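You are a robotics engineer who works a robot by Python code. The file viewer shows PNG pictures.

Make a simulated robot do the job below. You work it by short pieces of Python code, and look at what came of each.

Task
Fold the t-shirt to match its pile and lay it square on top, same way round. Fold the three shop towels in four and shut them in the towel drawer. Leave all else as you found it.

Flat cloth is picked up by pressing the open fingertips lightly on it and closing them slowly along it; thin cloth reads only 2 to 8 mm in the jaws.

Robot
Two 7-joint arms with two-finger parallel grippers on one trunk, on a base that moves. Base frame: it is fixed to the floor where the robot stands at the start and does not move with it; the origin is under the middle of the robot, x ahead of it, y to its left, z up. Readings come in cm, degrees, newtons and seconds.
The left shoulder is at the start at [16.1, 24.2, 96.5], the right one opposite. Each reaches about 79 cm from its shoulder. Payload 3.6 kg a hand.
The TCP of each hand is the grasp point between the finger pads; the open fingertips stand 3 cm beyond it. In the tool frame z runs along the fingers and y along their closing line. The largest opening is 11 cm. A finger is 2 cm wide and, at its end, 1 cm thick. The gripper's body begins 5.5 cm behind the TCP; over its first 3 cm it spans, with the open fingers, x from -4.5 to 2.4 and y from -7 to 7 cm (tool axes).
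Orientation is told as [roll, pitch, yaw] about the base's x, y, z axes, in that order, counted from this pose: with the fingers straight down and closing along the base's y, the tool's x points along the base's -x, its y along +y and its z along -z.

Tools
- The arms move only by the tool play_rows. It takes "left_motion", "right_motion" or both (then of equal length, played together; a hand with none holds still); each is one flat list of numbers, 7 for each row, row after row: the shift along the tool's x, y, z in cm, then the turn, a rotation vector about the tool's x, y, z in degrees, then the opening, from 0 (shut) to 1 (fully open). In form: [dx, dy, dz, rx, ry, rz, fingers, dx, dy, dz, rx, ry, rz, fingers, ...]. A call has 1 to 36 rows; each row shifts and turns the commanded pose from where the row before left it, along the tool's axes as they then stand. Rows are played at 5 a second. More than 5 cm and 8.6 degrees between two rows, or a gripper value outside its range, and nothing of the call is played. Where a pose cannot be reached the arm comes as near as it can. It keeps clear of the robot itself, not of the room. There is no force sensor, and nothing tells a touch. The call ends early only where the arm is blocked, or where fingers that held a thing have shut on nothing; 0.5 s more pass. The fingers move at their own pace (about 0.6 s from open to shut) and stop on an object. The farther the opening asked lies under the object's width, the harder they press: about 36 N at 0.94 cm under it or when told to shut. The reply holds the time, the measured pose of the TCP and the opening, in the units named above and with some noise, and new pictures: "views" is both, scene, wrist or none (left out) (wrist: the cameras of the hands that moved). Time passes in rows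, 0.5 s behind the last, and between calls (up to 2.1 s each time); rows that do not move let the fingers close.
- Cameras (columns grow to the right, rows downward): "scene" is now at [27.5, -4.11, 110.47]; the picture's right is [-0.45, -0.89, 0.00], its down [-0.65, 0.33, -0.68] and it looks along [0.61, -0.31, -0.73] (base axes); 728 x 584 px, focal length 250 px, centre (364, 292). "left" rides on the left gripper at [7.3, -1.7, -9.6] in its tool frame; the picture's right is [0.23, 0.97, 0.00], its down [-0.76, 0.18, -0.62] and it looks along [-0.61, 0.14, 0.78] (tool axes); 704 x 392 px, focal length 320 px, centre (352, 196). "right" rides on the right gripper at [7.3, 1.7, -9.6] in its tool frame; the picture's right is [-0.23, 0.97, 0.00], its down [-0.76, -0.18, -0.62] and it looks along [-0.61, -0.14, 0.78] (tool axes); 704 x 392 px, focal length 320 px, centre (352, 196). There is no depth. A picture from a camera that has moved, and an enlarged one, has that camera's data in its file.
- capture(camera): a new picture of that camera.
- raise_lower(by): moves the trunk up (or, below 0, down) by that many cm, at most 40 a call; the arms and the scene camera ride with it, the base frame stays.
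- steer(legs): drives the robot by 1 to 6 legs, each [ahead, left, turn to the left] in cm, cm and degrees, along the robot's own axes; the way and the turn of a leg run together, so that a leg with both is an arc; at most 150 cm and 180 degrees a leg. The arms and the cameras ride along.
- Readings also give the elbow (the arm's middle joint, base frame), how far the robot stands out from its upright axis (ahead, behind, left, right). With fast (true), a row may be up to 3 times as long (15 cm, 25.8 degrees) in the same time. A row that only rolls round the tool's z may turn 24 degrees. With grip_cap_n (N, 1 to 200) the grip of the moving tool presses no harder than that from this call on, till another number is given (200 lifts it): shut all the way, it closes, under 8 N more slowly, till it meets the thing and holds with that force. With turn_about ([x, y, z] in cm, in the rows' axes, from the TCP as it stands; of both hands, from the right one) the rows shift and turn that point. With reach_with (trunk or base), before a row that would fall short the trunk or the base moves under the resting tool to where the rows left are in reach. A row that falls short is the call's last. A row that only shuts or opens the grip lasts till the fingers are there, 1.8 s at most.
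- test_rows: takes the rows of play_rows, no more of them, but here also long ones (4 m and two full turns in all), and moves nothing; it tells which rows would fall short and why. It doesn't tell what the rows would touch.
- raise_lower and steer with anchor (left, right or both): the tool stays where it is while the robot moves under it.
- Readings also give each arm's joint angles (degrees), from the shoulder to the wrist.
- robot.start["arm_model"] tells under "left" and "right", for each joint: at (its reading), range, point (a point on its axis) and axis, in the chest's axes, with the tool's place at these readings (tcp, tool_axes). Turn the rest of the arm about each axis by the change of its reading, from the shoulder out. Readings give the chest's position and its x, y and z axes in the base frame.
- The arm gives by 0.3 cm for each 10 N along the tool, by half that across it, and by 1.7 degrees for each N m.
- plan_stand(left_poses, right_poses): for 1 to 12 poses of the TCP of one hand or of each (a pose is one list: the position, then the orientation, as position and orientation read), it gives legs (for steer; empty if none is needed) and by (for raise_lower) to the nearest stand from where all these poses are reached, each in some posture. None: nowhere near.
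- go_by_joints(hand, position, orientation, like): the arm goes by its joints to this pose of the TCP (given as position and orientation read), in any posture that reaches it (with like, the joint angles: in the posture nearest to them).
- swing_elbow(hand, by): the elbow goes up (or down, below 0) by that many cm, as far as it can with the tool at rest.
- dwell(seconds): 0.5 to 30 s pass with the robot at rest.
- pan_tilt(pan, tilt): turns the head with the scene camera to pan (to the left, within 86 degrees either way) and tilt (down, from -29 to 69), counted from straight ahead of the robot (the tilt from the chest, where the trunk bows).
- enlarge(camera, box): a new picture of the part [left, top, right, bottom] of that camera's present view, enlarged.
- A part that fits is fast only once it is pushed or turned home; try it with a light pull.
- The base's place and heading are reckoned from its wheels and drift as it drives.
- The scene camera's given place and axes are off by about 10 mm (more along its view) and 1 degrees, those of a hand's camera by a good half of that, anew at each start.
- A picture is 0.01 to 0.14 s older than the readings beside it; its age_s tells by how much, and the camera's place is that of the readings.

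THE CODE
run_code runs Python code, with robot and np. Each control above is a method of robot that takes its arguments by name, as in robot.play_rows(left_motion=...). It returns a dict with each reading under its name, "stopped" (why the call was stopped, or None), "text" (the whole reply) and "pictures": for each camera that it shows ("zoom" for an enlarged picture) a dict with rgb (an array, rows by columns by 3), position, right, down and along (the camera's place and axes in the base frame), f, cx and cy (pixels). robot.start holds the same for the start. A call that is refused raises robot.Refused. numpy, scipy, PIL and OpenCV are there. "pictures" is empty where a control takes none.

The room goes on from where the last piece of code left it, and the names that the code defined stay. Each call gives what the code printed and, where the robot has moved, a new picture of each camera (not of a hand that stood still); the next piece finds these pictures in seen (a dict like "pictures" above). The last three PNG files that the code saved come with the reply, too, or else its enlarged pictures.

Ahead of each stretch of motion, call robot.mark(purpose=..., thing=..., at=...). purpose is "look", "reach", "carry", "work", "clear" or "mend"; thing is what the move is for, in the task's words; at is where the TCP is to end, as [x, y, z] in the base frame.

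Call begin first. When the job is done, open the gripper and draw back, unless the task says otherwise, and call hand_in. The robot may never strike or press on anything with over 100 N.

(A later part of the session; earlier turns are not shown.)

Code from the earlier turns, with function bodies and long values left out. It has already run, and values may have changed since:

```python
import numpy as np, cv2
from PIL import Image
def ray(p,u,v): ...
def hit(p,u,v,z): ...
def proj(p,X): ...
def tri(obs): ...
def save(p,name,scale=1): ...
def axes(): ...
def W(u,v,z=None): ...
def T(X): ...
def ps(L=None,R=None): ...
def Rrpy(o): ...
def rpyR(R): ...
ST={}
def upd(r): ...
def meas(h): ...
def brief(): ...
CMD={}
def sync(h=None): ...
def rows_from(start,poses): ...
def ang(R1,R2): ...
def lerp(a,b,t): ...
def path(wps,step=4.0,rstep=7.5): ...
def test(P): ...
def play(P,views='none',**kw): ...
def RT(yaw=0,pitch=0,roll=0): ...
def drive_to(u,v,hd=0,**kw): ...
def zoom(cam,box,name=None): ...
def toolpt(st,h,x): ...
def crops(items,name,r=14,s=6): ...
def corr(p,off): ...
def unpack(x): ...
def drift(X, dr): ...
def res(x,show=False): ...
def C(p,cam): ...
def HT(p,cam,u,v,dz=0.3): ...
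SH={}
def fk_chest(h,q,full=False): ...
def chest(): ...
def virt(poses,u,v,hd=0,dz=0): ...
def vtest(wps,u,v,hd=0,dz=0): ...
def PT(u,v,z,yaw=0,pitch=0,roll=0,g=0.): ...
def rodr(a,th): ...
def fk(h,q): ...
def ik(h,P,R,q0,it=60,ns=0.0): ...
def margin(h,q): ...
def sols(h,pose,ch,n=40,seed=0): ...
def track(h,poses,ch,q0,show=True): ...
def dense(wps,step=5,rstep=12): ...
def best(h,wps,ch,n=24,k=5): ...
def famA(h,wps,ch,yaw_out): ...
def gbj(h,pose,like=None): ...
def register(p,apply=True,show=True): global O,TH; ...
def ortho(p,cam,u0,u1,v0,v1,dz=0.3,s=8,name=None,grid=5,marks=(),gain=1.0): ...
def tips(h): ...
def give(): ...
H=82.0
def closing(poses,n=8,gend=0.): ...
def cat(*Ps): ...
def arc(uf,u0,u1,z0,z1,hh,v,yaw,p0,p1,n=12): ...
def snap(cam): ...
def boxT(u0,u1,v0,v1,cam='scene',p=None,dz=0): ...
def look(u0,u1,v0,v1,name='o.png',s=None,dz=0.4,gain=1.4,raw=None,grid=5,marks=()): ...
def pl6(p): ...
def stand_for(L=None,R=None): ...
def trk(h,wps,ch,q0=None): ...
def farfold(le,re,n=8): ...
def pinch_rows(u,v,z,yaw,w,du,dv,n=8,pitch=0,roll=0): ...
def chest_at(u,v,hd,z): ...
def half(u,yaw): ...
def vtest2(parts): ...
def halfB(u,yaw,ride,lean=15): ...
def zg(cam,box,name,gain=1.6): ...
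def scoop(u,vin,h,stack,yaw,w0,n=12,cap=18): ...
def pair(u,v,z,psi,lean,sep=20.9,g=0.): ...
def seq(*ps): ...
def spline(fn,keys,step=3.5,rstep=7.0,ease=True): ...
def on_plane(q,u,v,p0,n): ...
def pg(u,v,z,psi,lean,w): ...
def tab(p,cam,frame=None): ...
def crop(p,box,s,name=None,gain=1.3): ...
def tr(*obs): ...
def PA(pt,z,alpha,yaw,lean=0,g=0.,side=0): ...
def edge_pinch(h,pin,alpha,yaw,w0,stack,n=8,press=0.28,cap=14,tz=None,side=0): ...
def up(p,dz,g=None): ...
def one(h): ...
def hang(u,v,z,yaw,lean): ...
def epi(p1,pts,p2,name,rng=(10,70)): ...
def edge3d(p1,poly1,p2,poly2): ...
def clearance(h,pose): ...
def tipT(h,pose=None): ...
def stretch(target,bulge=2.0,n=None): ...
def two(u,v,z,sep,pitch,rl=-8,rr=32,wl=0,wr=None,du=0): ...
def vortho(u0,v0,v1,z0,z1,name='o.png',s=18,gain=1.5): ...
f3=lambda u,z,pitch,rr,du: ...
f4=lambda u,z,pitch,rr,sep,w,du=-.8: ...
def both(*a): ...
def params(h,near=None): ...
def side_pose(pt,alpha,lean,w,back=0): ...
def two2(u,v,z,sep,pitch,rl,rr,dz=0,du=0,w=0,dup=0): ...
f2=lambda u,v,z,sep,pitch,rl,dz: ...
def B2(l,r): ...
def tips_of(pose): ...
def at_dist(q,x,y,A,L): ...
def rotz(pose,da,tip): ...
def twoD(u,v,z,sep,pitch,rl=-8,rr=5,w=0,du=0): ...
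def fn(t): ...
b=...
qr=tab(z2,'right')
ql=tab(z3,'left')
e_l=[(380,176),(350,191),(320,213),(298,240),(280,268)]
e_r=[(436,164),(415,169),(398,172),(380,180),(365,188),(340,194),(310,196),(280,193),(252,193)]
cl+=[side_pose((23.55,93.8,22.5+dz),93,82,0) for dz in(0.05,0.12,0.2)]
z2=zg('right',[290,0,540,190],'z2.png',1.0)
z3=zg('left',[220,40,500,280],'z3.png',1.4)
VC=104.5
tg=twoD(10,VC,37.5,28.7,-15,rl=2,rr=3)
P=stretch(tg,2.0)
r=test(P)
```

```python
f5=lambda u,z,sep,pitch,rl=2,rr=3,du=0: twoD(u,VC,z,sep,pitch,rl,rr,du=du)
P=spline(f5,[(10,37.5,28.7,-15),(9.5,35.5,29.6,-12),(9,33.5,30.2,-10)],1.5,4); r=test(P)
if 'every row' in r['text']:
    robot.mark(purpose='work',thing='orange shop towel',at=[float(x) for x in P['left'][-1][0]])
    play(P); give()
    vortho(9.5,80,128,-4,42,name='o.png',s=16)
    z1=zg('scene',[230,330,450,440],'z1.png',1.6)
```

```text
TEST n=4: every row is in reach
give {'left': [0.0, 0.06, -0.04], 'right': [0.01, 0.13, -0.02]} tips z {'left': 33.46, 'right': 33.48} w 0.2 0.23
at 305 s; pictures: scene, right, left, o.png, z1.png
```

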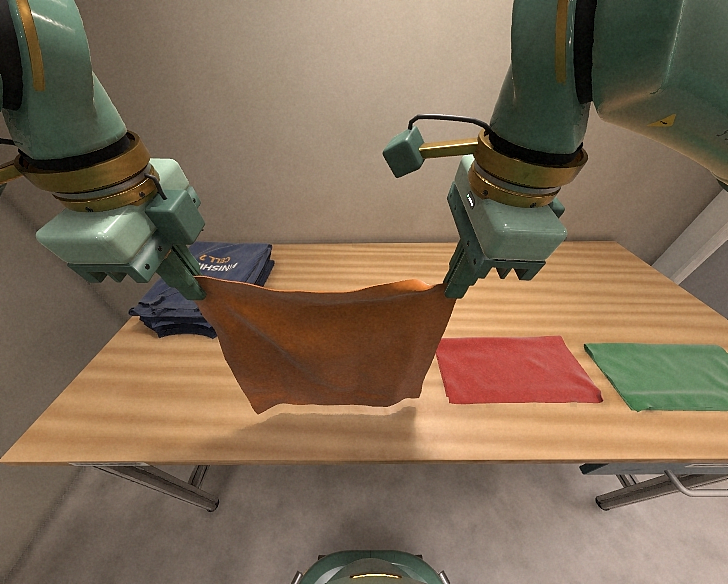

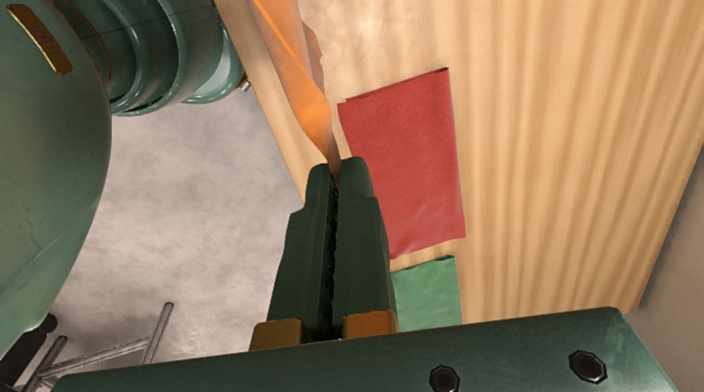

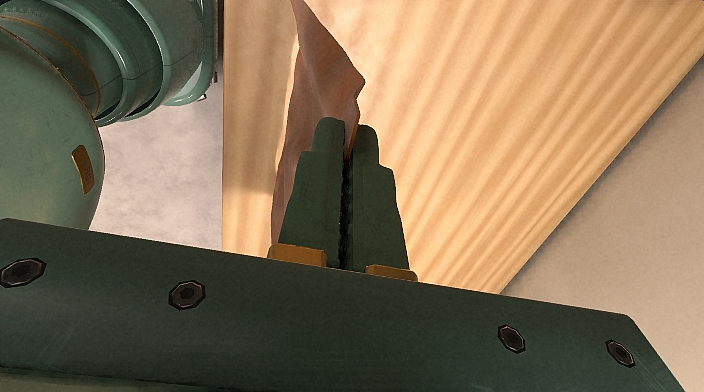

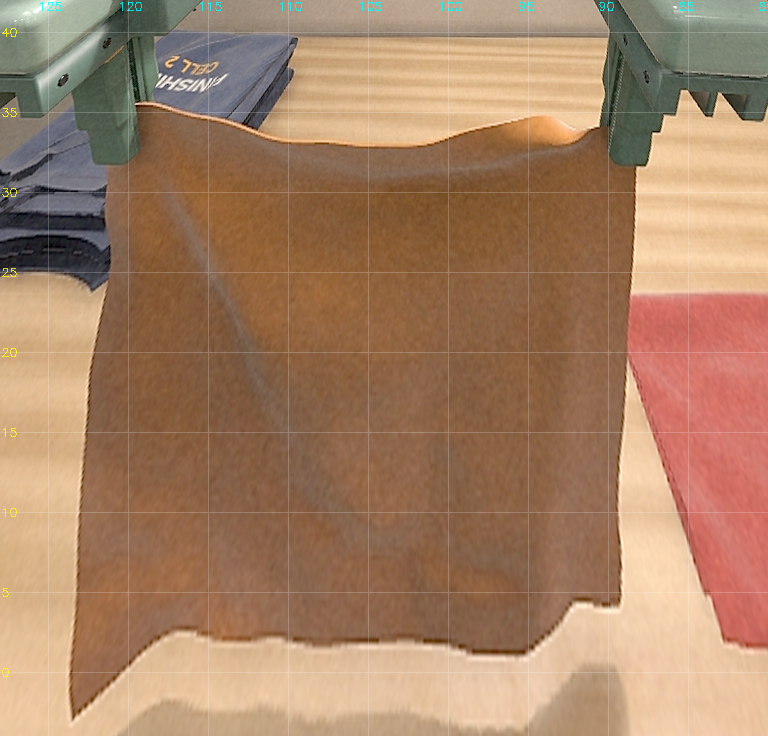

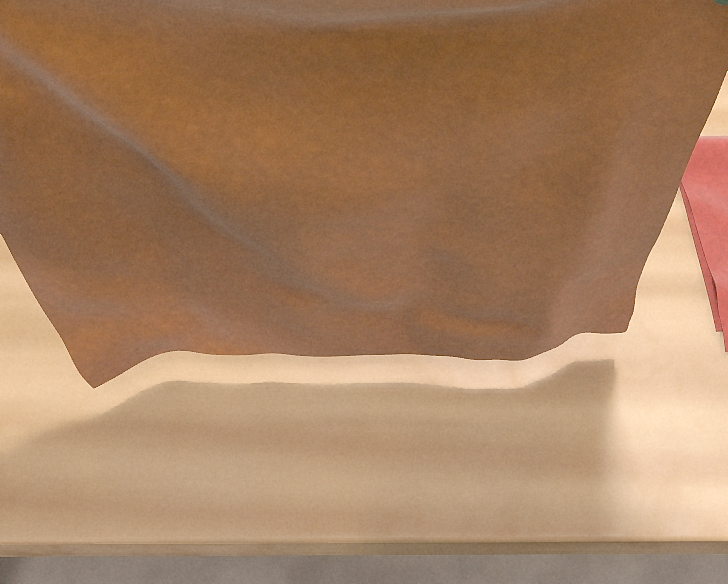

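```python
keys=[(9,33.5,30.2,-10),(10.5,32,30.2,-12),(14,30,30.2,-13),(21,25,30.2,-12),(28.5,17.8,30.2,-10)]
P=spline(f5,keys,2.6,5); r=test(P)
if 'every row' in r['text']:
    robot.mark(purpose='work',thing='orange shop towel',at=[float(x) for x in P['left'][-1][0]])
    play(P); give()
    look(3,35,82,128,name='o.png',dz=0.2,raw='z.png')
```

```text
TEST n=11: every row is in reach
give {'left': [0.07, -0.01, -0.0], 'right': [0.06, 0.12, 0.02]} tips z {'left': 17.8, 'right': 17.82} w 0.2 0.23
at 308 s; pictures: scene, right, left, o.png, z.png
```

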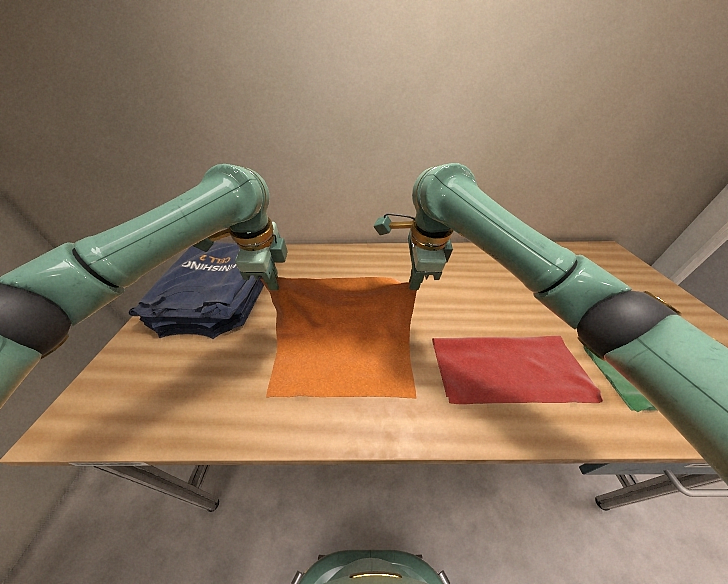

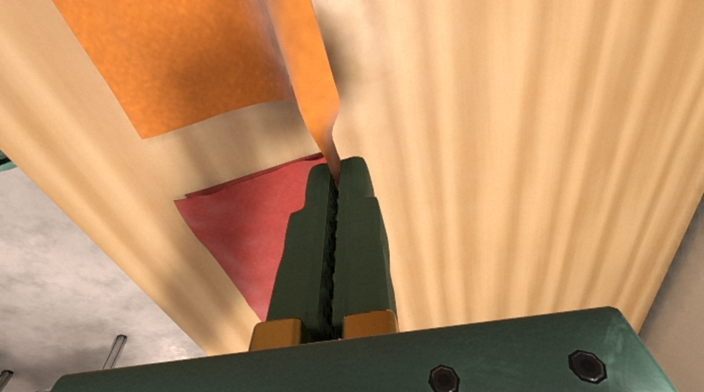

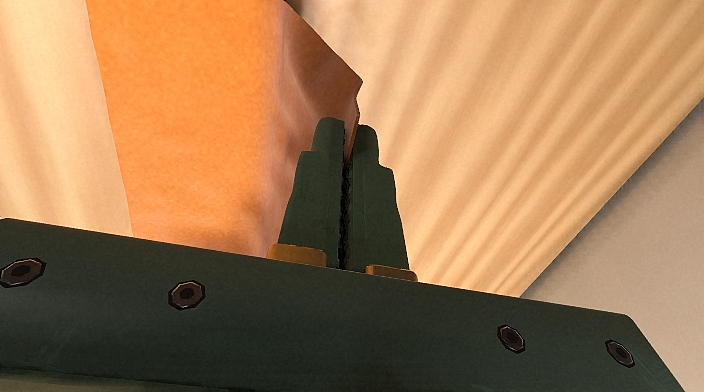

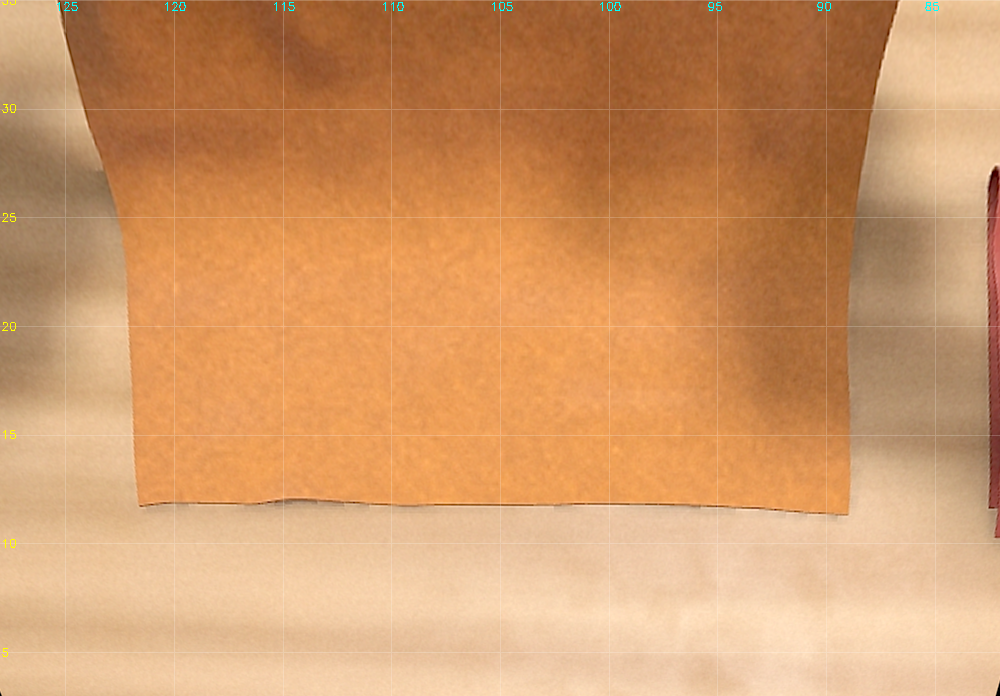

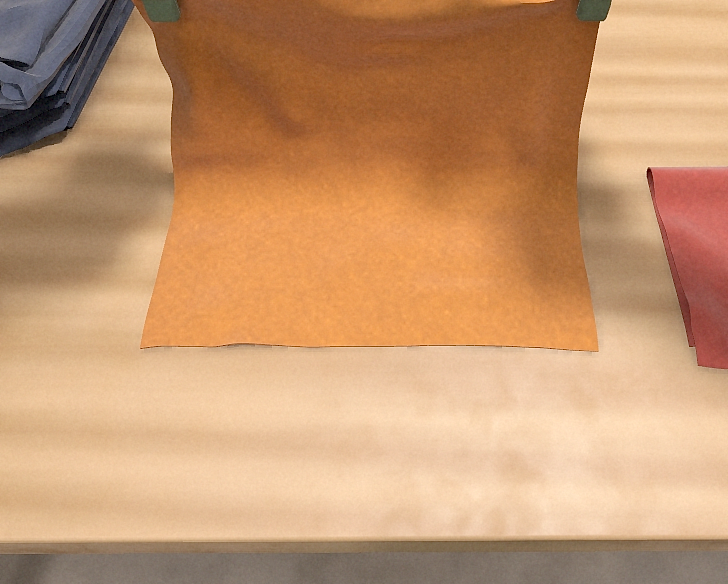

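```python
f6=lambda u,z,v,pitch,du: twoD(u,v,z,30.3,pitch,2,3,du=du)
keys=[(28.5,17.8,VC,-10,0),(27.5,14.2,VC,-16,.2),(23.5,10.5,VC+.1,-28,.4),(19,5.8,VC+.2,-42,.7),(15.8,2.3,VC+.2,-50,.8)]
P=spline(f6,keys,2.2,5); r=test(P)
print(clearance('left',P['left'][-1]),clearance('right',P['right'][-1]))
if 'every row' in r['text']:
    robot.mark(purpose='work',thing='orange shop towel',at=[float(x) for x in P['left'][-1][0]])
    play(P); give()
    look(3,35,82,128,name='o.png',dz=0.5,raw='z.png')
```

```text
TEST n=12: every row is in reach
{'tips': 1.5, 'body': 2.3, 'cam': 6.3} {'tips': 1.5, 'body': 2.2, 'cam': 9.0}
give {'left': [0.05, 0.04, -0.03], 'right': [-0.0, 0.2, -0.05]} tips z {'left': 2.27, 'right': 2.25} w 0.2 0.23
at 311 s; pictures: scene, right, left, o.png, z.png
```

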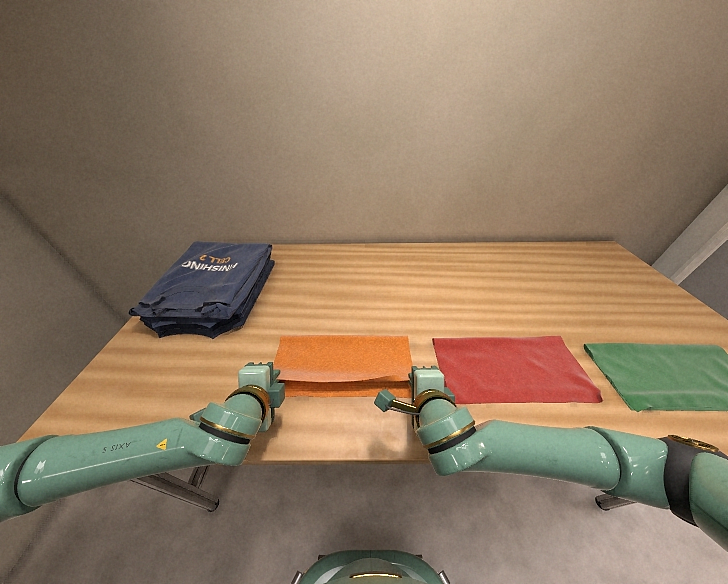

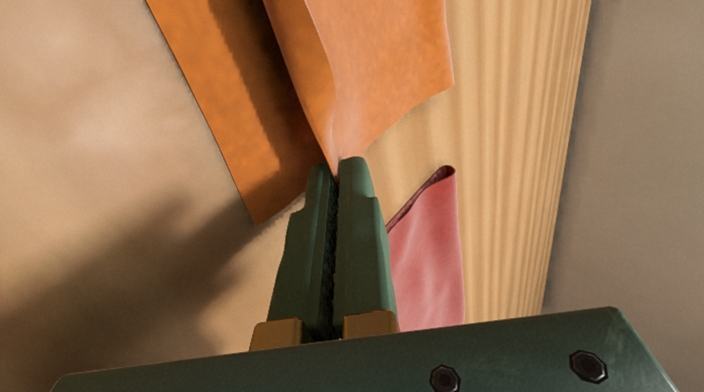

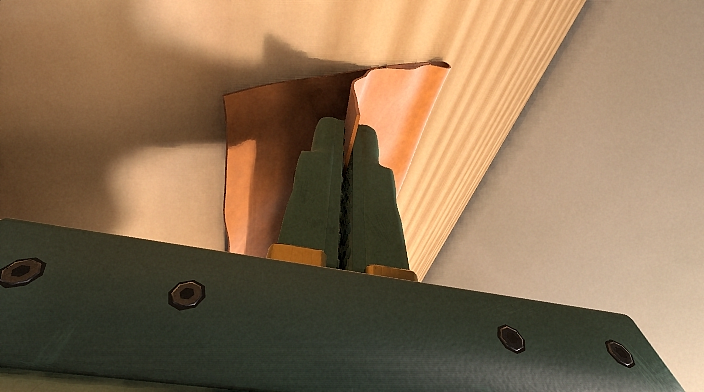

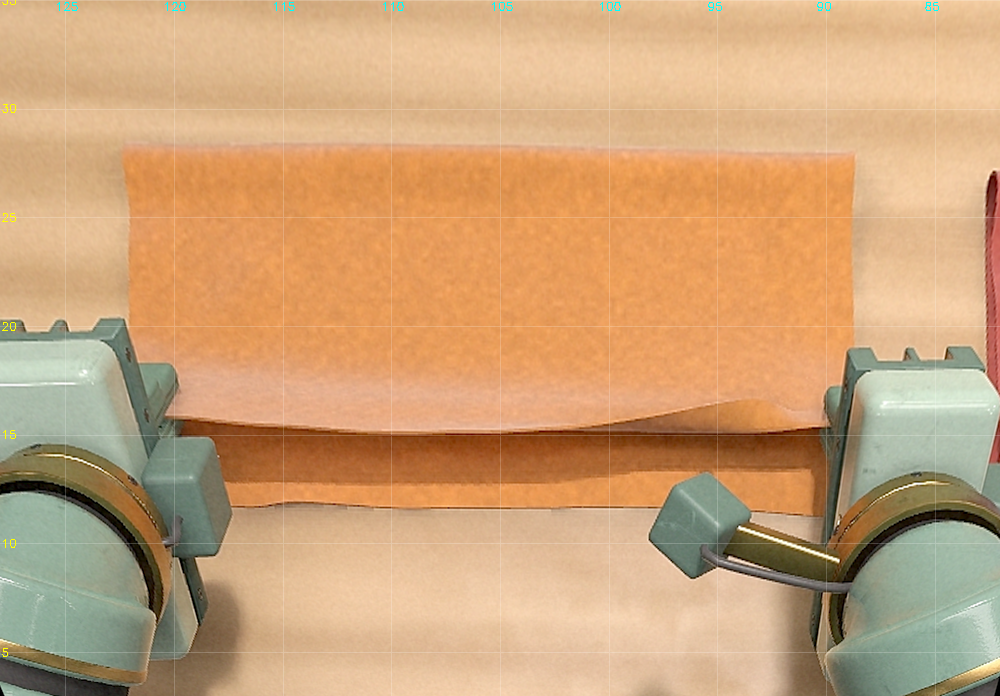

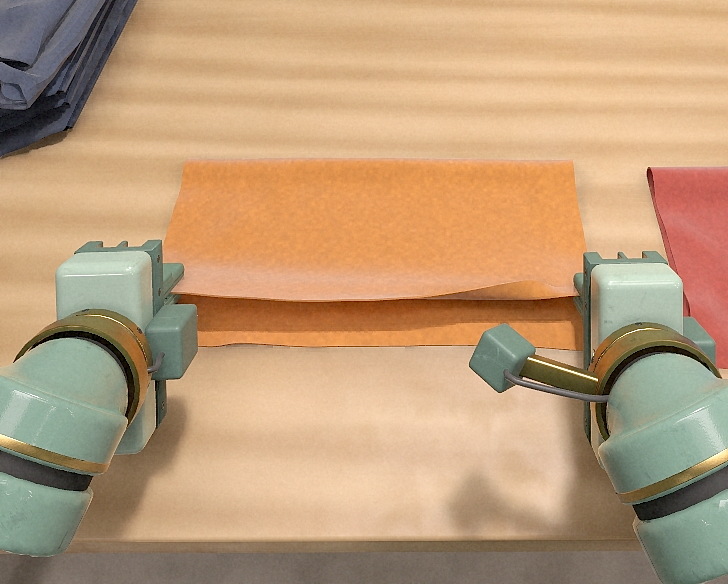

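```python
brief()
zd=zg('scene',[560,420,728,540],'z.png',1.8)
```

```text
t 311.1 stopped None
left T [ 13.94 119.81  86.2 ] o [49.9, 1.2, -110.5] w 0.2 q [43.6, 53.3, -79.9, 130.2, 21.8, -93.1, 23.3] elb [ -9.39 146.27 103.29]
right T [13.02 89.58 86.18] o [50.0, 2.2, -109.5] w 0.23 q [42.7, 33.6, -81.0, 125.4, 23.8, -105.1, -154.5] elb [-5.72 59.77 97.7 ]
base [59.29, 56.98, -22.2] [-28.97  98.96] chest [-23.92  98.75 120.24] bow 7.7 travel [-31.6, 44.7] out [46.0, 30.0, 54.0, 46.0]
at 311 s; pictures: z.png
```

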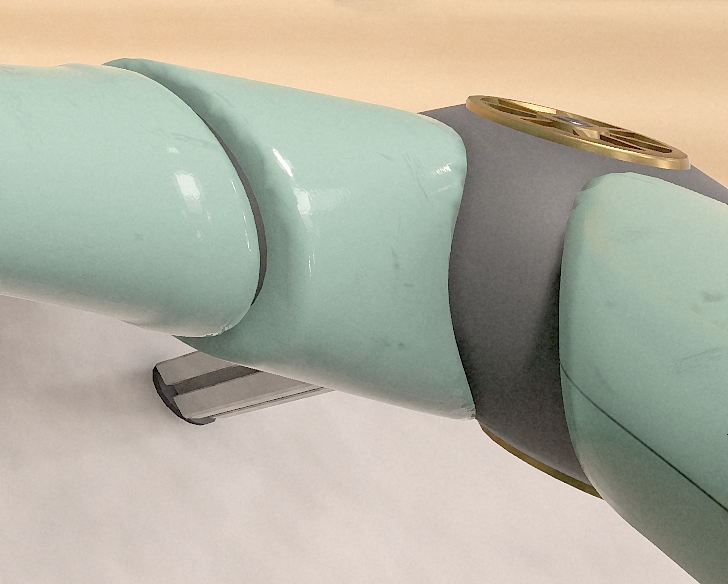

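```python
def ev(st,z=120.3,yawH=270,yawP=180,show=False):
    ch=chest_at(*st,z); q=np.array(ST['right_joint angles']); out=[]
    c0=(np.array(ST['chest position']),np.array(ST['chest axes']).T)
    start=(ch[0]+ch[1]@c0[1].T@(CMD['right'][0]-c0[0]),ch[1]@c0[1].T@CMD['right'][1],0)
    legs=[('hdl',[up(start,10),PT(-10,31,-2,yawH,-45),PT(-2.5,31,-11,yawH,-45)]),
          ('pull',[PT(-30,31,-11,yawH,-45)]),
          ('green',[PT(-35,31,3,yawH,-45),PT(12,29,10,yawP,0),PT(15.5,29,0,yawP,0)]),
          ('lay',[PT(12,29,20,yawP,0),PT(-16,20,18,yawP,0),PT(-16,20,3,yawP,0),PT(-16,34,-10,yawP,0,-40)]),
          ('red',[PT(-16,34,8,yawP,0,0),PT(17,66,10,yawP,0),PT(17,66,0,yawP,0)])]
    prev=start
    for n,w in legs:
        wv,q=track('right',dense([prev]+w,6,15),ch,q,show); prev=w[-1]; out.append((n,round(float(wv),1)))
    return out
for st in [(-26,74,-10),(-26,74,-25),(-26,78,-25),(-26,76,-40),(-30,76,-25)]:
    for yh,yp in((270,180),(90,0),(90,180)):
        print(st,yh,yp,ev(st,yawH=yh,yawP=yp))
```

```text
(-26, 74, -10) 270 180 [('hdl', -6.2), ('pull', 31.0), ('green', -8.4), ('lay', -8.9), ('red', -11.2)]
(-26, 74, -10) 90 0 [('hdl', -6.6), ('pull', 31.0), ('green', -8.4), ('lay', 1.0), ('red', -9.1)]
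(-26, 74, -10) 90 180 [('hdl', -6.6), ('pull', 31.0), ('green', 2.3), ('lay', -8.9), ('red', -11.2)]
(-26, 74, -25) 270 180 [('hdl', -1.4), ('pull', 21.4), ('green', -12.2), ('lay', -12.2), ('red', -3.3)]
(-26, 74, -25) 90 0 [('hdl', -1.3), ('pull', 31.3), ('green', -12.2), ('lay', -12.2), ('red', -3.1)]
(-26, 74, -25) 90 180 [('hdl', -1.3), ('pull', 31.3), ('green', -12.3), ('lay', -12.3), ('red', -6.9)]
(-26, 78, -25) 270 180 [('hdl', -0.8), ('pull', 24.9), ('green', -12.3), ('lay', -12.3), ('red', -7.7)]
(-26, 78, -25) 90 0 [('hdl', -0.5), ('pull', 33.5), ('green', -12.3), ('lay', -12.3), ('red', 1.0)]
(-26, 78, -25) 90 180 [('hdl', -0.5), ('pull', 33.5), ('green', -23.1), ('lay', -23.1), ('red', -31.3)]
(-26, 76, -40) 270 180 [('hdl', 2.6), ('pull', 14.9), ('green', -27.6), ('lay', -27.6), ('red', -43.5)]
(-26, 76, -40) 90 0 [('hdl', 6.4), ('pull', 21.6), ('green', -3.6), ('lay', -21.4), ('red', -21.4)]
(-26, 76, -40) 90 180 [('hdl', 6.4), ('pull', 21.6), ('green', -3.6), ('lay', -4.7), ('red', -5.7)]
(-30, 76, -25) 270 180 [('hdl', 2.0), ('pull', 23.7), ('green', -17.6), ('lay', -22.5), ('red', -35.8)]
(-30, 76, -25) 90 0 [('hdl', 2.4), ('pull', 8.3), ('green', -2.2), ('lay', -23.2), ('red', -23.2)]
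(-30, 76, -25) 90 180 [('hdl', 2.4), ('pull', 8.3), ('green', 2.1), ('lay', -4.6), ('red', -4.6)]
at 311 s; pictures: none, as the robot has not moved
```

```python
print(SH)
print(ev((-26,74,-25),yawH=270,yawP=180,show=True))
```

```text
{'sN1': array([ -0.63, 109.72,  81.88]), 'sN2': array([ 7.77, 96.2 , 81.88]), 'aN': array([12.39, 98.03, 81.88]), 'hN': array([12.52, 56.75, 81.88]), 'hF': array([61.78, 56.66, 81.88]), 'aF': array([62.14, 98.11, 81.88]), 'sF2': array([67.36, 96.51, 81.88]), 'sF1': array([ 75.25, 109.28,  81.88]), 'shF': array([ 58.55, 120.88,  81.88]), 'nF': array([ 45.02, 127.04,  81.88]), 'nN': array([ 29.61, 127.06,  81.88]), 'shN': array([ 16.39, 120.93,  81.88])}
   [ 8. 48. 86.] [  50.   34.  -89.  125.   27. -107. -147.] e0.0 m19 j4 elb [-20.  28. 100.]
   [ 8. 48. 91.] [  58.   34.  -89.  132.   40. -117. -142.] e0.0 m12 j4 elb [-17.  27. 102.]
   [ 8. 48. 96.] [  65.   34.  -87.  137.   54. -126. -136.] e0.0 m7 j4 elb [-15.  26. 105.]
   [ 4. 44. 93.] [  69.   47.  -98.  143.   40. -108. -142.] e0.0 m1 j4 elb [-20.  22. 108.]
   [-0. 41. 91.] [  70.   60. -109.  143.   23.  -89. -151.] e1.4 m1 j4 elb [-27.  19. 111.]
   [-4. 38. 88.] [  69.   72. -116.  143.    7.  -69. -160.] e0.0 m1 j4 elb [-33.  19. 113.]
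   [-8. 34. 85.] [  64.   83. -116.  138.   -9.  -49. -166.] e0.0 m6 j4 elb [-39.  19. 115.]
   [-12.  31.  82.] [  54.   89. -111.  130.  -29.  -32. -161.] e0.0 m11 j7 elb [-42.  20. 117.]
   [-8. 31. 78.] [  54.   77. -111.  120.  -27.  -34. -158.] e0.0 m14 j7 elb [-37.  20. 113.]
   [-5. 31. 73.] [  55.   67. -112.  108.  -29.  -34. -152.] e0.0 m20 j7 elb [-33.  20. 109.]
   [-5. 31. 73.] [  56.   66. -114.  108.  -29.  -35. -151.] e0.0 m21 j7 elb [-32.  20. 109.]
   [-10.  31.  73.] [  48.   73. -111.  111.  -41.  -36. -144.] e0.0 m28 j7 elb [-36.  20. 110.]
   [-16.  31.  73.] [  37.   78. -107.  113.  -53.  -38. -135.] e0.0 m31 j4 elb [-39.  21. 112.]
   [-21.  31.  73.] [  26.   82. -104.  112.  -65.  -43. -125.] e0.0 m32 j4 elb [-41.  21. 113.]
   [-27.  31.  73.] [  16.   84. -101.  110.  -74.  -50. -114.] e0.0 m34 j4 elb [-43.  21. 114.]
   [-32.  31.  73.] [   6.   84. -100.  105.  -79.  -60. -106.] e0.0 m39 j4 elb [-44.  22. 114.]
   [-32.  31.  73.] [   3.   84.  -96.  105.  -79.  -59. -106.] e0.0 m39 j4 elb [-44.  22. 114.]
   [-34.  31.  78.] [  -3.   92.  -95.  113.  -80.  -63. -105.] e0.0 m31 j4 elb [-44.  21. 118.]
   [-35.  31.  82.] [  -8.   99.  -95.  119.  -81.  -69. -102.] e0.0 m25 j4 elb [-43.  21. 122.]
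   [-37.  31.  87.] [-12. 107. -97. 123. -82. -77. -97.] e0.0 m21 j4 elb [-41.  21. 126.]
   [-32.  31.  88.] [ -10.  112.  -89.  135.  -72.  -64. -101.] e0.0 m9 j4 elb [-40.  21. 129.]
   [-26.  31.  89.] [  -7.  116.  -78.  143.  -52.  -52. -109.] e1.0 m1 j4 elb [-39.  21. 131.]
   [-21.  30.  90.] [  -8.  118.  -60.  143.  -21.  -47. -120.] e6.0 m1 j4 elb [-38.  21. 132.]
   [-15.  30.  91.] [ -19.  120.  -32.  143.   14.  -48. -126.] e6.2 m1 j4 elb [-34.  20. 132.]
   [-10.  30.  91.] [ -32.  126.   -5.  143.   41.  -47. -125.] e1.2 m1 j4 elb [-28.  20. 132.]
   [-4. 30. 92.] [ -38.  135.    9.  135.   66.  -43. -129.] e0.0 m9 j4 elb [-23.  22. 134.]
   [ 1. 29. 93.] [ -44.  138.   22.  122.   93.  -47. -139.] e0.0 m9 j2 elb [-20.  23. 133.]
   [ 7. 29. 94.] [ -54.  140.   37.  107.  114.  -59. -143.] e0.0 m7 j2 elb [-17.  23. 130.]
   [12. 29. 95.] [ -63.  145.   49.   89.  129.  -72. -142.] e0.0 m2 j2 elb [-13.  24. 127.]
   [14. 29. 90.] [ -65.  146.   45.   82.  128.  -64. -147.] e5.1 m1 j1 elb [-13.  24. 126.]
   [16. 29. 85.] [ -65.  146.   41.   75.  130.  -57. -152.] e12.2 m1 j1 elb [-13.  24. 126.]
   [16. 29. 85.] [ -65.  146.   41.   75.  130.  -57. -152.] e12.2 m1 j1 elb [-13.  24. 126.]
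   [15. 29. 90.] [ -65.  146.   45.   79.  130.  -65. -148.] e6.4 m1 j1 elb [-13.  24. 126.]
   [14. 29. 95.] [ -65.  146.   51.   84.  130.  -74. -143.] e1.1 m1 j1 elb [-13.  24. 126.]
   [ 13.  29. 100.] [ -61.  144.   55.   87.  133.  -83. -139.] e0.0 m3 j2 elb [-14.  24. 128.]
   [ 12.  29. 105.] [ -56.  141.   58.   89.  138.  -91. -136.] e0.0 m6 j2 elb [-16.  23. 130.]
   [  6.  27. 105.] [ -51.  131.   54.  101.  134.  -89. -135.] e0.0 m15 j1 elb [-21.  21. 130.]
   [  1.  25. 104.] [ -44.  121.   48.  110.  132.  -90. -136.] e0.0 m22 j1 elb [-27.  20. 130.]
   [ -5.  24. 104.] [ -36.  110.   40.  118.  129.  -95. -136.] e0.0 m26 j4 elb [-33.  19. 128.]
   [-10.  22. 103.] [ -23.   95.   33.  123.  130. -109. -135.] e0.0 m21 j4 elb [-39.  19. 122.]
   [-16.  20. 103.] [ -23.   77.   43.  126.  137. -134. -128.] e0.0 m18 j4 elb [-44.  22. 114.]
   [-16.  20.  98.] [ -23.   73.   34.  126.  123. -125. -135.] e0.0 m18 j4 elb [-44.  23. 112.]
   [-16.  20.  93.] [ -21.   69.   24.  124.  111. -118. -142.] e0.0 m20 j4 elb [-45.  23. 110.]
   [-16.  20.  88.] [ -18.   65.   15.  120.  101. -111. -147.] e0.0 m24 j4 elb [-45.  24. 108.]
   [-16.  24.  85.] [ -17.   65.    1.  129.   80. -106. -136.] e0.0 m15 j4 elb [-45.  25. 107.]
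   [-16.  28.  81.] [  -9.   62.  -22.  133.   61. -112. -121.] e0.0 m11 j4 elb [-43.  26. 104.]
   [-16.  32.  78.] [  -4.   51.  -38.  131.   45. -124. -110.] e0.0 m13 j4 elb [-42.  29.  99.]
   [-16.  36.  74.] [  -5.   39.  -48.  122.   28. -131. -104.] e0.0 m22 j4 elb [-41.  34.  95.]
   [-16.  36.  74.] [  -5.   39.  -47.  122.   28. -131. -105.] e0.0 m22 j4 elb [-41.  35.  95.]
   [-16.  35.  79.] [  -8.   43.  -36.  134.   45. -135. -108.] e0.0 m10 j4 elb [-42.  33.  96.]
   [-16.  35.  84.] [  -7.   50.  -26.  143.   69. -139. -104.] e0.2 m1 j4 elb [-42.  30.  99.]
   [-16.  34.  88.] [  -3.   64.  -19.  143.   89. -129. -103.] e3.2 m1 j4 elb [-42.  24. 105.]
   [-16.  34.  93.] [  -9.   78.   -2.  143.  104. -110. -113.] e3.3 m1 j4 elb [-42.  21. 113.]
   [-12.  38.  93.] [  31.   66.  -39.  143.  112. -126.  -93.] e2.4 m1 j4 elb [-35.  21. 108.]
   [-8. 42. 94.] [  51.   55.  -59.  143.  115. -131.  -80.] e0.1 m1 j4 elb [-27.  21. 107.]
   [-4. 46. 94.] [  65.   45.  -73.  137.  115. -127.  -73.] e0.0 m7 j4 elb [-20.  22. 108.]
   [ 0. 50. 94.] [  75.   34.  -81.  129.  114. -122.  -71.] e0.0 m15 j4 elb [-13.  25. 110.]
   [ 5. 54. 94.] [  80.   24.  -86.  119.  114. -117.  -72.] e0.0 m25 j4 elb [ -8.  28. 111.]
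   [ 9. 58. 94.] [  84.   14.  -88.  107.  114. -113.  -75.] e0.0 m37 j2 elb [ -5.  32. 113.]
   [13. 62. 95.] [  86.    4.  -89.   94.  114. -111.  -79.] e0.0 m27 j2 elb [ -2.  37. 114.]
   [17. 66. 95.] [  86.   -7.  -88.   78.  114. -111.  -84.] e0.0 m16 j2 elb [ -0.  43. 114.]
   [17. 66. 90.] [  80.   -7.  -89.   75.  106. -107.  -88.] e0.0 m16 j2 elb [ -1.  43. 111.]
   [17. 66. 85.] [  73.   -8.  -90.   70.   98. -103.  -93.] e0.0 m15 j2 elb [ -2.  44. 108.]
[('hdl', -1.4), ('pull', 21.4), ('green', -12.2), ('lay', -12.2), ('red', -3.3)]
at 311 s; pictures: none, as the robot has not moved
```

```python
print(robot.start['stands out'] if 'stands out' in robot.start else robot.start.keys())
s=snap('scene'); qs=tab(s,'scene'); print('cam',qs['position'],'base',T(ST['robot x, y, heading'][:2]))
for px in((375,550),(378,575),(300,575),(447,575)):
    d=ray(qs,*px); print(px,[(qs['position']+d*(z-H-qs['position'][2])/d[2]).round(0) for z in(110,75,30,0)])
qb=tab(b,'right'); print('rcam',qb['position'])
X=tr((qs,378,575),(qb,239,178))
Image.fromarray(b['rgb']).resize((1408,784),Image.BICUBIC).save('b.png')
zg('scene',[270,500,480,584],'z.png',1.8);
```

```text
[53.0, 27.0, 36.0, 52.0]
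cam [-13.2   99.6   53.52] base [-28.97  98.96]
(375, 550) [array([-12.,  99.,  28.]), array([-11.,  99.,  -7.]), array([-10.,  98., -52.]), array([ -9.,  97., -82.])]
(378, 575) [array([-14.,  99.,  28.]), array([-14.,  98.,  -7.]), array([-14.,  97., -52.]), array([-15.,  96., -82.])]
(300, 575) [array([-14., 104.,  28.]), array([-14., 111.,  -7.]), array([-14., 119., -52.]), array([-15., 124., -82.])]
(447, 575) [array([-14.,  94.,  28.]), array([-14.,  87.,  -7.]), array([-14.,  78., -52.]), array([-15.,  72., -82.])]
rcam [21.48 92.4  60.28]
[-13.72  98.54   9.74] [0.1 0.1]
at 311 s; pictures: b.png, z.png
```

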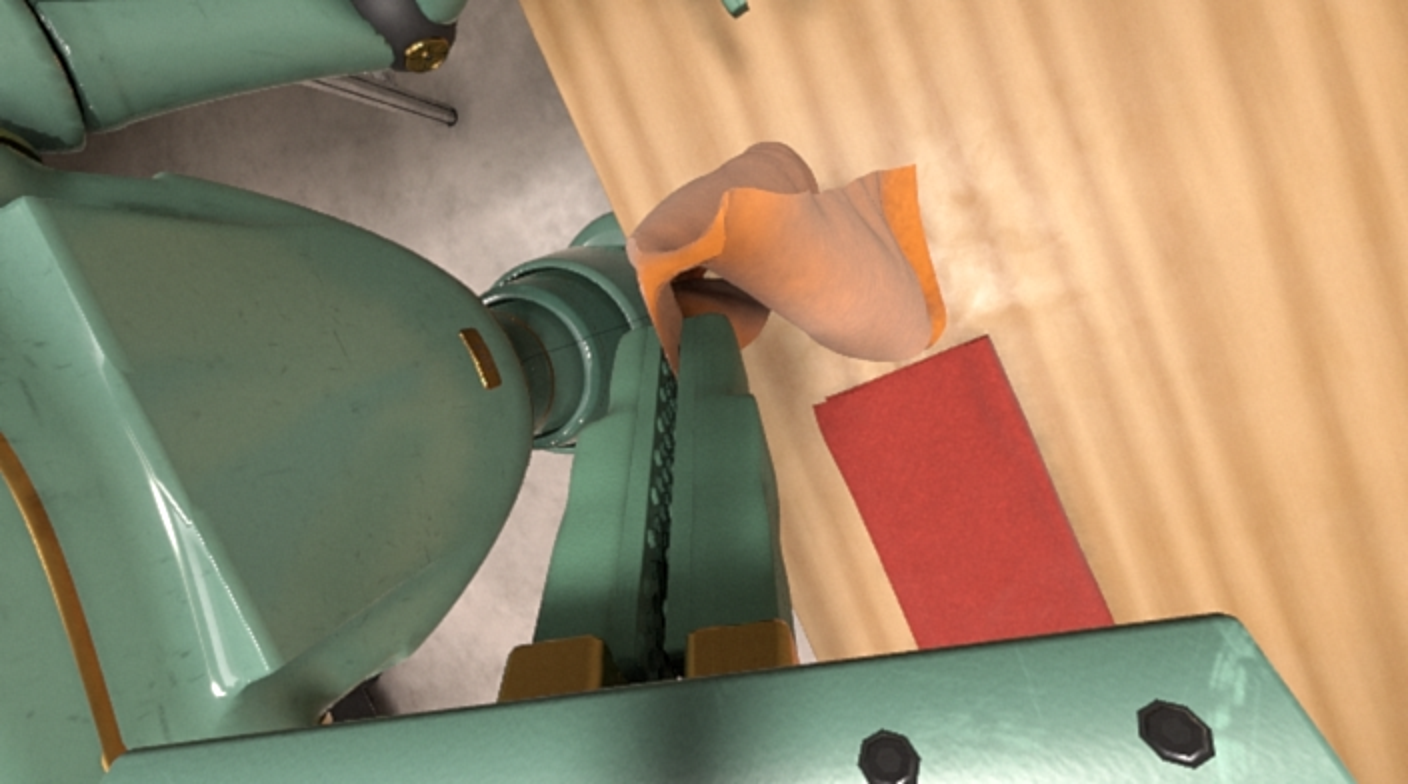

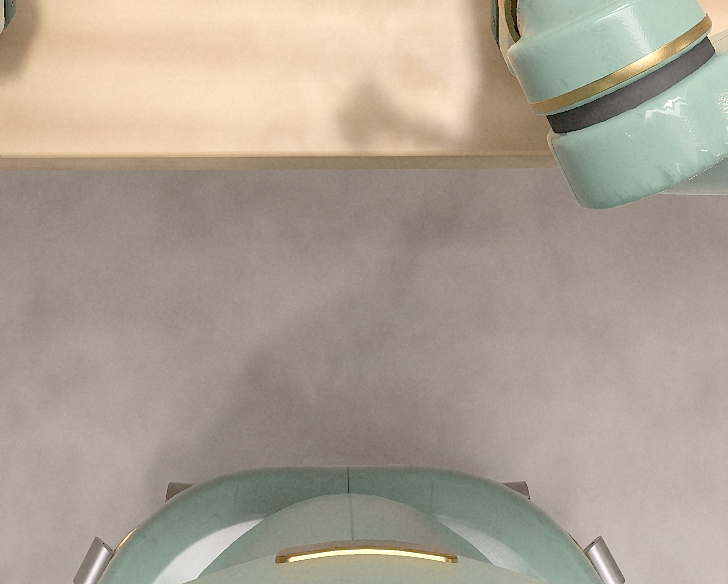

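```python
def ev(st,z=130,yawH=270,yawP=180,show=False,pH=-45):
    ch=chest_at(*st,z); q=np.array(ST['right_joint angles']); out=[]
    c0=(np.array(ST['chest position']),np.array(ST['chest axes']).T)
    start=(ch[0]+ch[1]@c0[1].T@(CMD['right'][0]-c0[0]),ch[1]@c0[1].T@CMD['right'][1],0)
    legs=[('hdl',[PT(0,36,10,yawH,pH),PT(-9,31,-3,yawH,pH),PT(-2.5,31,-11,yawH,pH)]),
          ('pull',[PT(-30,31,-11,yawH,pH)]),
          ('green',[PT(-34,29,-5,yawH,pH),PT(-20,22,3,(yawH+yawP)/2,-20),PT(12,29,8,yawP,0),PT(15.5,29,0,yawP,0)]),
          ('lay',[PT(12,29,19,yawP,0),PT(-16,34,18,yawP,0),PT(-16,36,3,yawP,0),PT(-16,22,-10,yawP,0,40)]),
          ('red',[PT(-12,22,6,yawP,0,20),PT(5,40,8,yawP,0,0),PT(17,66,8,yawP,0),PT(17,66,0,yawP,0)])]
    prev=start
    for n,w in legs:
        wv,q=track('right',dense([prev]+w,6,15),ch,q,show); prev=w[-1]; out.append((n,round(float(wv),1)))
    return out
for st in [(-24,76,-10),(-24,76,-20),(-24,80,-20),(-24,78,-30)]:
  for z in(126,132):
    for yh,yp in((270,180),(90,0)):
        print(st,z,yh,yp,ev(st,z,yawH=yh,yawP=yp))
```

```text
(-24, 76, -10) 126 270 180 [('hdl', -1.4), ('pull', 45.5), ('green', -7.0), ('lay', -10.3), ('red', 13.5)]
(-24, 76, -10) 126 90 0 [('hdl', -2.2), ('pull', 39.9), ('green', -6.7), ('lay', -29.4), ('red', -29.4)]
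(-24, 76, -10) 132 270 180 [('hdl', 7.1), ('pull', 45.7), ('green', -18.9), ('lay', -18.9), ('red', -1.7)]
(-24, 76, -10) 132 90 0 [('hdl', 6.1), ('pull', 39.5), ('green', -18.8), ('lay', -37.9), ('red', -37.9)]
(-24, 76, -20) 126 270 180 [('hdl', -2.5), ('pull', 41.1), ('green', -14.7), ('lay', -14.7), ('red', 18.6)]
(-24, 76, -20) 126 90 0 [('hdl', 3.6), ('pull', 34.9), ('green', -14.3), ('lay', -27.4), ('red', -35.5)]
(-24, 76, -20) 132 270 180 [('hdl', 7.1), ('pull', 51.9), ('green', -24.6), ('lay', -24.6), ('red', -2.5)]
(-24, 76, -20) 132 90 0 [('hdl', 10.8), ('pull', 21.1), ('green', 1.0), ('lay', -2.6), ('red', -8.1)]
(-24, 80, -20) 126 270 180 [('hdl', -5.3), ('pull', 46.9), ('green', 19.3), ('lay', -1.2), ('red', -1.2)]
(-24, 80, -20) 126 90 0 [('hdl', 5.9), ('pull', 45.6), ('green', 15.9), ('lay', -7.4), ('red', -7.5)]
(-24, 80, -20) 132 270 180 [('hdl', 4.0), ('pull', 54.7), ('green', 24.6), ('lay', -5.5), ('red', -112.7)]
(-24, 80, -20) 132 90 0 [('hdl', 11.9), ('pull', 24.9), ('green', 1.0), ('lay', -7.7), ('red', -47.0)]
(-24, 78, -30) 126 270 180 [('hdl', -0.2), ('pull', 37.6), ('green', -23.5), ('lay', -30.0), ('red', -38.4)]
(-24, 78, -30) 126 90 0 [('hdl', 11.2), ('pull', 18.0), ('green', -2.1), ('lay', -1.7), ('red', -5.6)]
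(-24, 78, -30) 132 270 180 [('hdl', 5.0), ('pull', 50.8), ('green', -1.4), ('lay', -123.0), ('red', -118.2)]
(-24, 78, -30) 132 90 0 [('hdl', 16.6), ('pull', 37.4), ('green', -1.2), ('lay', -94.3), ('red', -98.8)]
at 311 s; pictures: none, as the robot has not moved
```

```python
def seqX(yawH=270,yawP=180,pH=-45,lay=1):
    L=[PT(-16,36,18,yawP,0),PT(-16,36,3,yawP,0),PT(-16,22,-10,yawP,0,40),PT(-12,22,6,yawP,0,20)] if lay==1 else [PT(-16,18,18,yawP,0),PT(-16,18,3,yawP,0),PT(-16,32,-10,yawP,0,-30),PT(-10,26,6,yawP,0,0)]
    return [PT(0,36,10,yawH,pH),PT(-9,31,-3,yawH,pH),PT(-2.5,31,-11,yawH,pH),PT(-28,31,-11,yawH,pH),PT(-32,29,-5,yawH,pH),PT(-15,22,3,(yawH+yawP)/2,-10),PT(12,29,8,yawP,0),PT(15.5,29,0,yawP,0),PT(12,29,19,yawP,0)]+L+[PT(17,60,8,yawP,0),PT(17,66,0,yawP,0)]
for st in [(-24,78,-20),(-25,78,-30),(-25,74,-30)]:
  for dz in(0,8):
    for yh,yp in((270,180),(90,0)):
        w=seqX(yh,yp)
        if yh==90: w=[PT(8,46,10,180,-30)]+w
        print(dz,yh,end=' '); vtest({'right':w},*st,dz)
```

```text
0 270 (-24, 78, -20) right hand would fall short: row 1, 2, 8, 10, 11 (row 1: joint 4 at its end (1 is at the shoulder); short by 11.3 cm and 8.0 degrees; another posture of the arm reaches the last pose; with reach_with the robot looks for a place from which the rows are in reach)
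0 90 (-24, 78, -20) right hand would fall short: row 2, 11, 12 (row 2: joint 4 at its end (1 is at the shoulder); short by 10.1 cm and 69.0 degrees; another posture of the arm reaches the last pose; with reach_with the robot looks for a place from which the rows are in reach)
8 270 (-24, 78, -20) right hand would fall short: row 8, 9, 10, 11, 12, 13 (row 8: joint 1, 2 at its end (1 is at the shoulder); short by 7.4 cm and 0.0 degrees; another posture of the arm reaches the last pose; with reach_with the robot looks for a place from which the rows are in reach)
8 90 (-24, 78, -20) right hand would fall short: row 11, 12 (row 11: joint 4 at its end (1 is at the shoulder); short by 5.5 cm and 0.0 degrees; another posture of the arm reaches the last pose; with reach_with the robot looks for a place from which the rows are in reach)
0 270 (-25, 78, -30) right hand would fall short: row 1, 2, 7, 8, 9, 10, 11, 12, 13, 14, 15 (row 1: joint 3, 7 at its end (1 is at the shoulder); short by 1.6 cm and 3.0 degrees; another posture of the arm reaches the last pose; with reach_with the robot looks for a place from which the rows are in reach)
0 90 (-25, 78, -30) right hand would fall short: row 11, 12 (row 11: joint 4 at its end (1 is at the shoulder); short by 1.3 cm and 0.0 degrees; another posture of the arm reaches the last pose; with reach_with the robot looks for a place from which the rows are in reach)
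8 270 (-25, 78, -30) right hand would fall short: row 6, 7, 8, 9, 10, 12, 13, 14, 15 (row 6: joint 7 at its end (1 is at the shoulder); short by 10.3 cm and 26.0 degrees; another posture of the arm reaches the last pose; with reach_with the robot looks for a place from which the rows are in reach)
8 90 (-25, 78, -30) right hand would fall short: row 11, 13 (row 11: joint 4 at its end (1 is at the shoulder); short by 0.6 cm and 0.0 degrees; another posture of the arm reaches the last pose; with reach_with the robot looks for a place from which the rows are in reach)
0 270 (-25, 74, -30) right hand would fall short: row 1, 7, 8, 9, 10, 11, 12, 13, 14, 15 (row 1: joint 4, 7 at its end (1 is at the shoulder); short by 1.3 cm and 2.0 degrees; another posture of the arm reaches the last pose; with reach_with the robot looks for a place from which the rows are in reach)
0 90 (-25, 74, -30) right hand would fall short: row 2, 11, 12 (row 2: joint 4 at its end (1 is at the shoulder); short by 0.5 cm and 3.0 degrees; another posture of the arm reaches the last pose; with reach_with the robot looks for a place from which the rows are in reach)
8 270 (-25, 74, -30) right hand would fall short: row 6, 7, 8, 9, 10, 11, 12, 13, 14, 15 (row 6: joint 7 at its end (1 is at the shoulder); short by 9.4 cm and 24.0 degrees; the last pose is in reach with the trunk moved by -5.0 cm; with reach_with the robot looks for a place from which the rows are in reach)
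8 90 (-25, 74, -30) right hand would fall short: row 11, 12, 16 (row 11: joint 4 at its end (1 is at the shoulder); short by 3.7 cm and 0.0 degrees; the last pose is in reach with the trunk moved by -5.0 cm; with reach_with the robot looks for a place from which the rows are in reach)
at 311 s; pictures: scene
```

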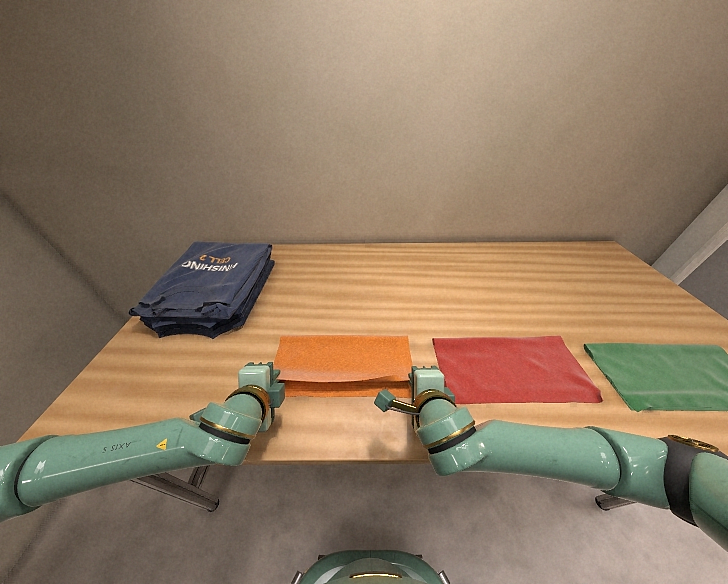

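```python
kl=params('left'); kr=params('right',270); print(np.round(kl,1),np.round(kr,1))
def mod(k,du=0,dv=0,dz=0,w=None,pitch=None):
    k=list(k); k[0]+=du;k[1]+=dv;k[2]+=dz
    if w is not None:k[6]=w
    if pitch is not None:k[4]=pitch
    return tuple(k)
op=seq(*[B2(mod(kl,du=-d,w=w),mod(kr,du=-d,w=w)) for d,w in((0.05,1.0),(0.12,1.8),(0.2,2.0))])
keys=[mod(kl,du=-.2,w=2)+mod(kr,du=-.2,w=2),
      mod(kl,du=-3,dz=.1,w=2)+mod(kr,du=-3,dz=.1,w=2),
      mod(kl,du=-6,dv=1,dz=1.0,w=2,pitch=-46)+mod(kr,du=-6,dv=-1,dz=1.0,w=2,pitch=-46),
      (10,126,8,-90,-25,0,3)+(11,84,9,250,-30,5,3),
      (12,130,12,-90,-10,0,4)+(13,78,13,185,-25,0,4),
      (13,132,14,-90,0,0,4)+(13,72,12,120,-32,15,5)]
sv=dict(CMD)
P=cat(op,spline(both,keys,3.0,8))
print(len(P['left'])); r=test(P)
print([min(clearance('right',p).values()) for p in P['right'][::3]])
print([min(clearance('left',p).values()) for p in P['left'][::3]])
```

```text
[ 16.2 119.9   2.3 -90.  -50.    2.    0. ] [ 15.4  89.6   2.3 270.  -50.    3.    0. ]
27
TEST n=27: every row is in reach
[1.1, 0.8, 4.4, 8.3, 10.6, 12.0, 12.5, 11.7, 10.6]
[1.1, 0.8, 4.1, 7.6, 9.5, 10.8, 11.9, 12.9, 13.7]
at 311 s; pictures: scene
```

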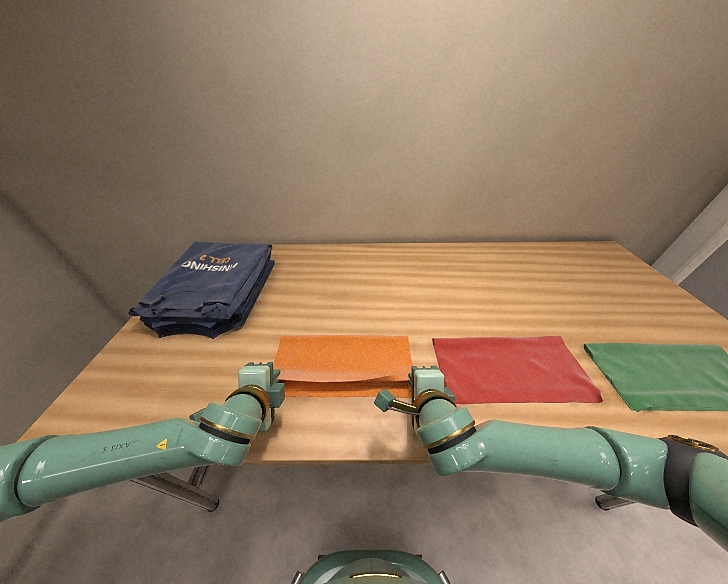

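```python
robot.mark(purpose='clear',thing='orange shop towel',at=[float(x) for x in P['right'][-1][0]])
PA_={h:P[h][:9] for h in P}; PB_={h:P[h][9:] for h in P}
play(PA_); give()
look(3,35,82,128,name='o.png',dz=0.4,raw='z.png');
```

```text
give {'left': [0.03, 0.01, -0.03], 'right': [-0.01, 0.12, 0.0]} tips z {'left': 7.75, 'right': 8.77} w 2.99 2.9
at 319 s; pictures: scene, right, left, o.png, z.png
```

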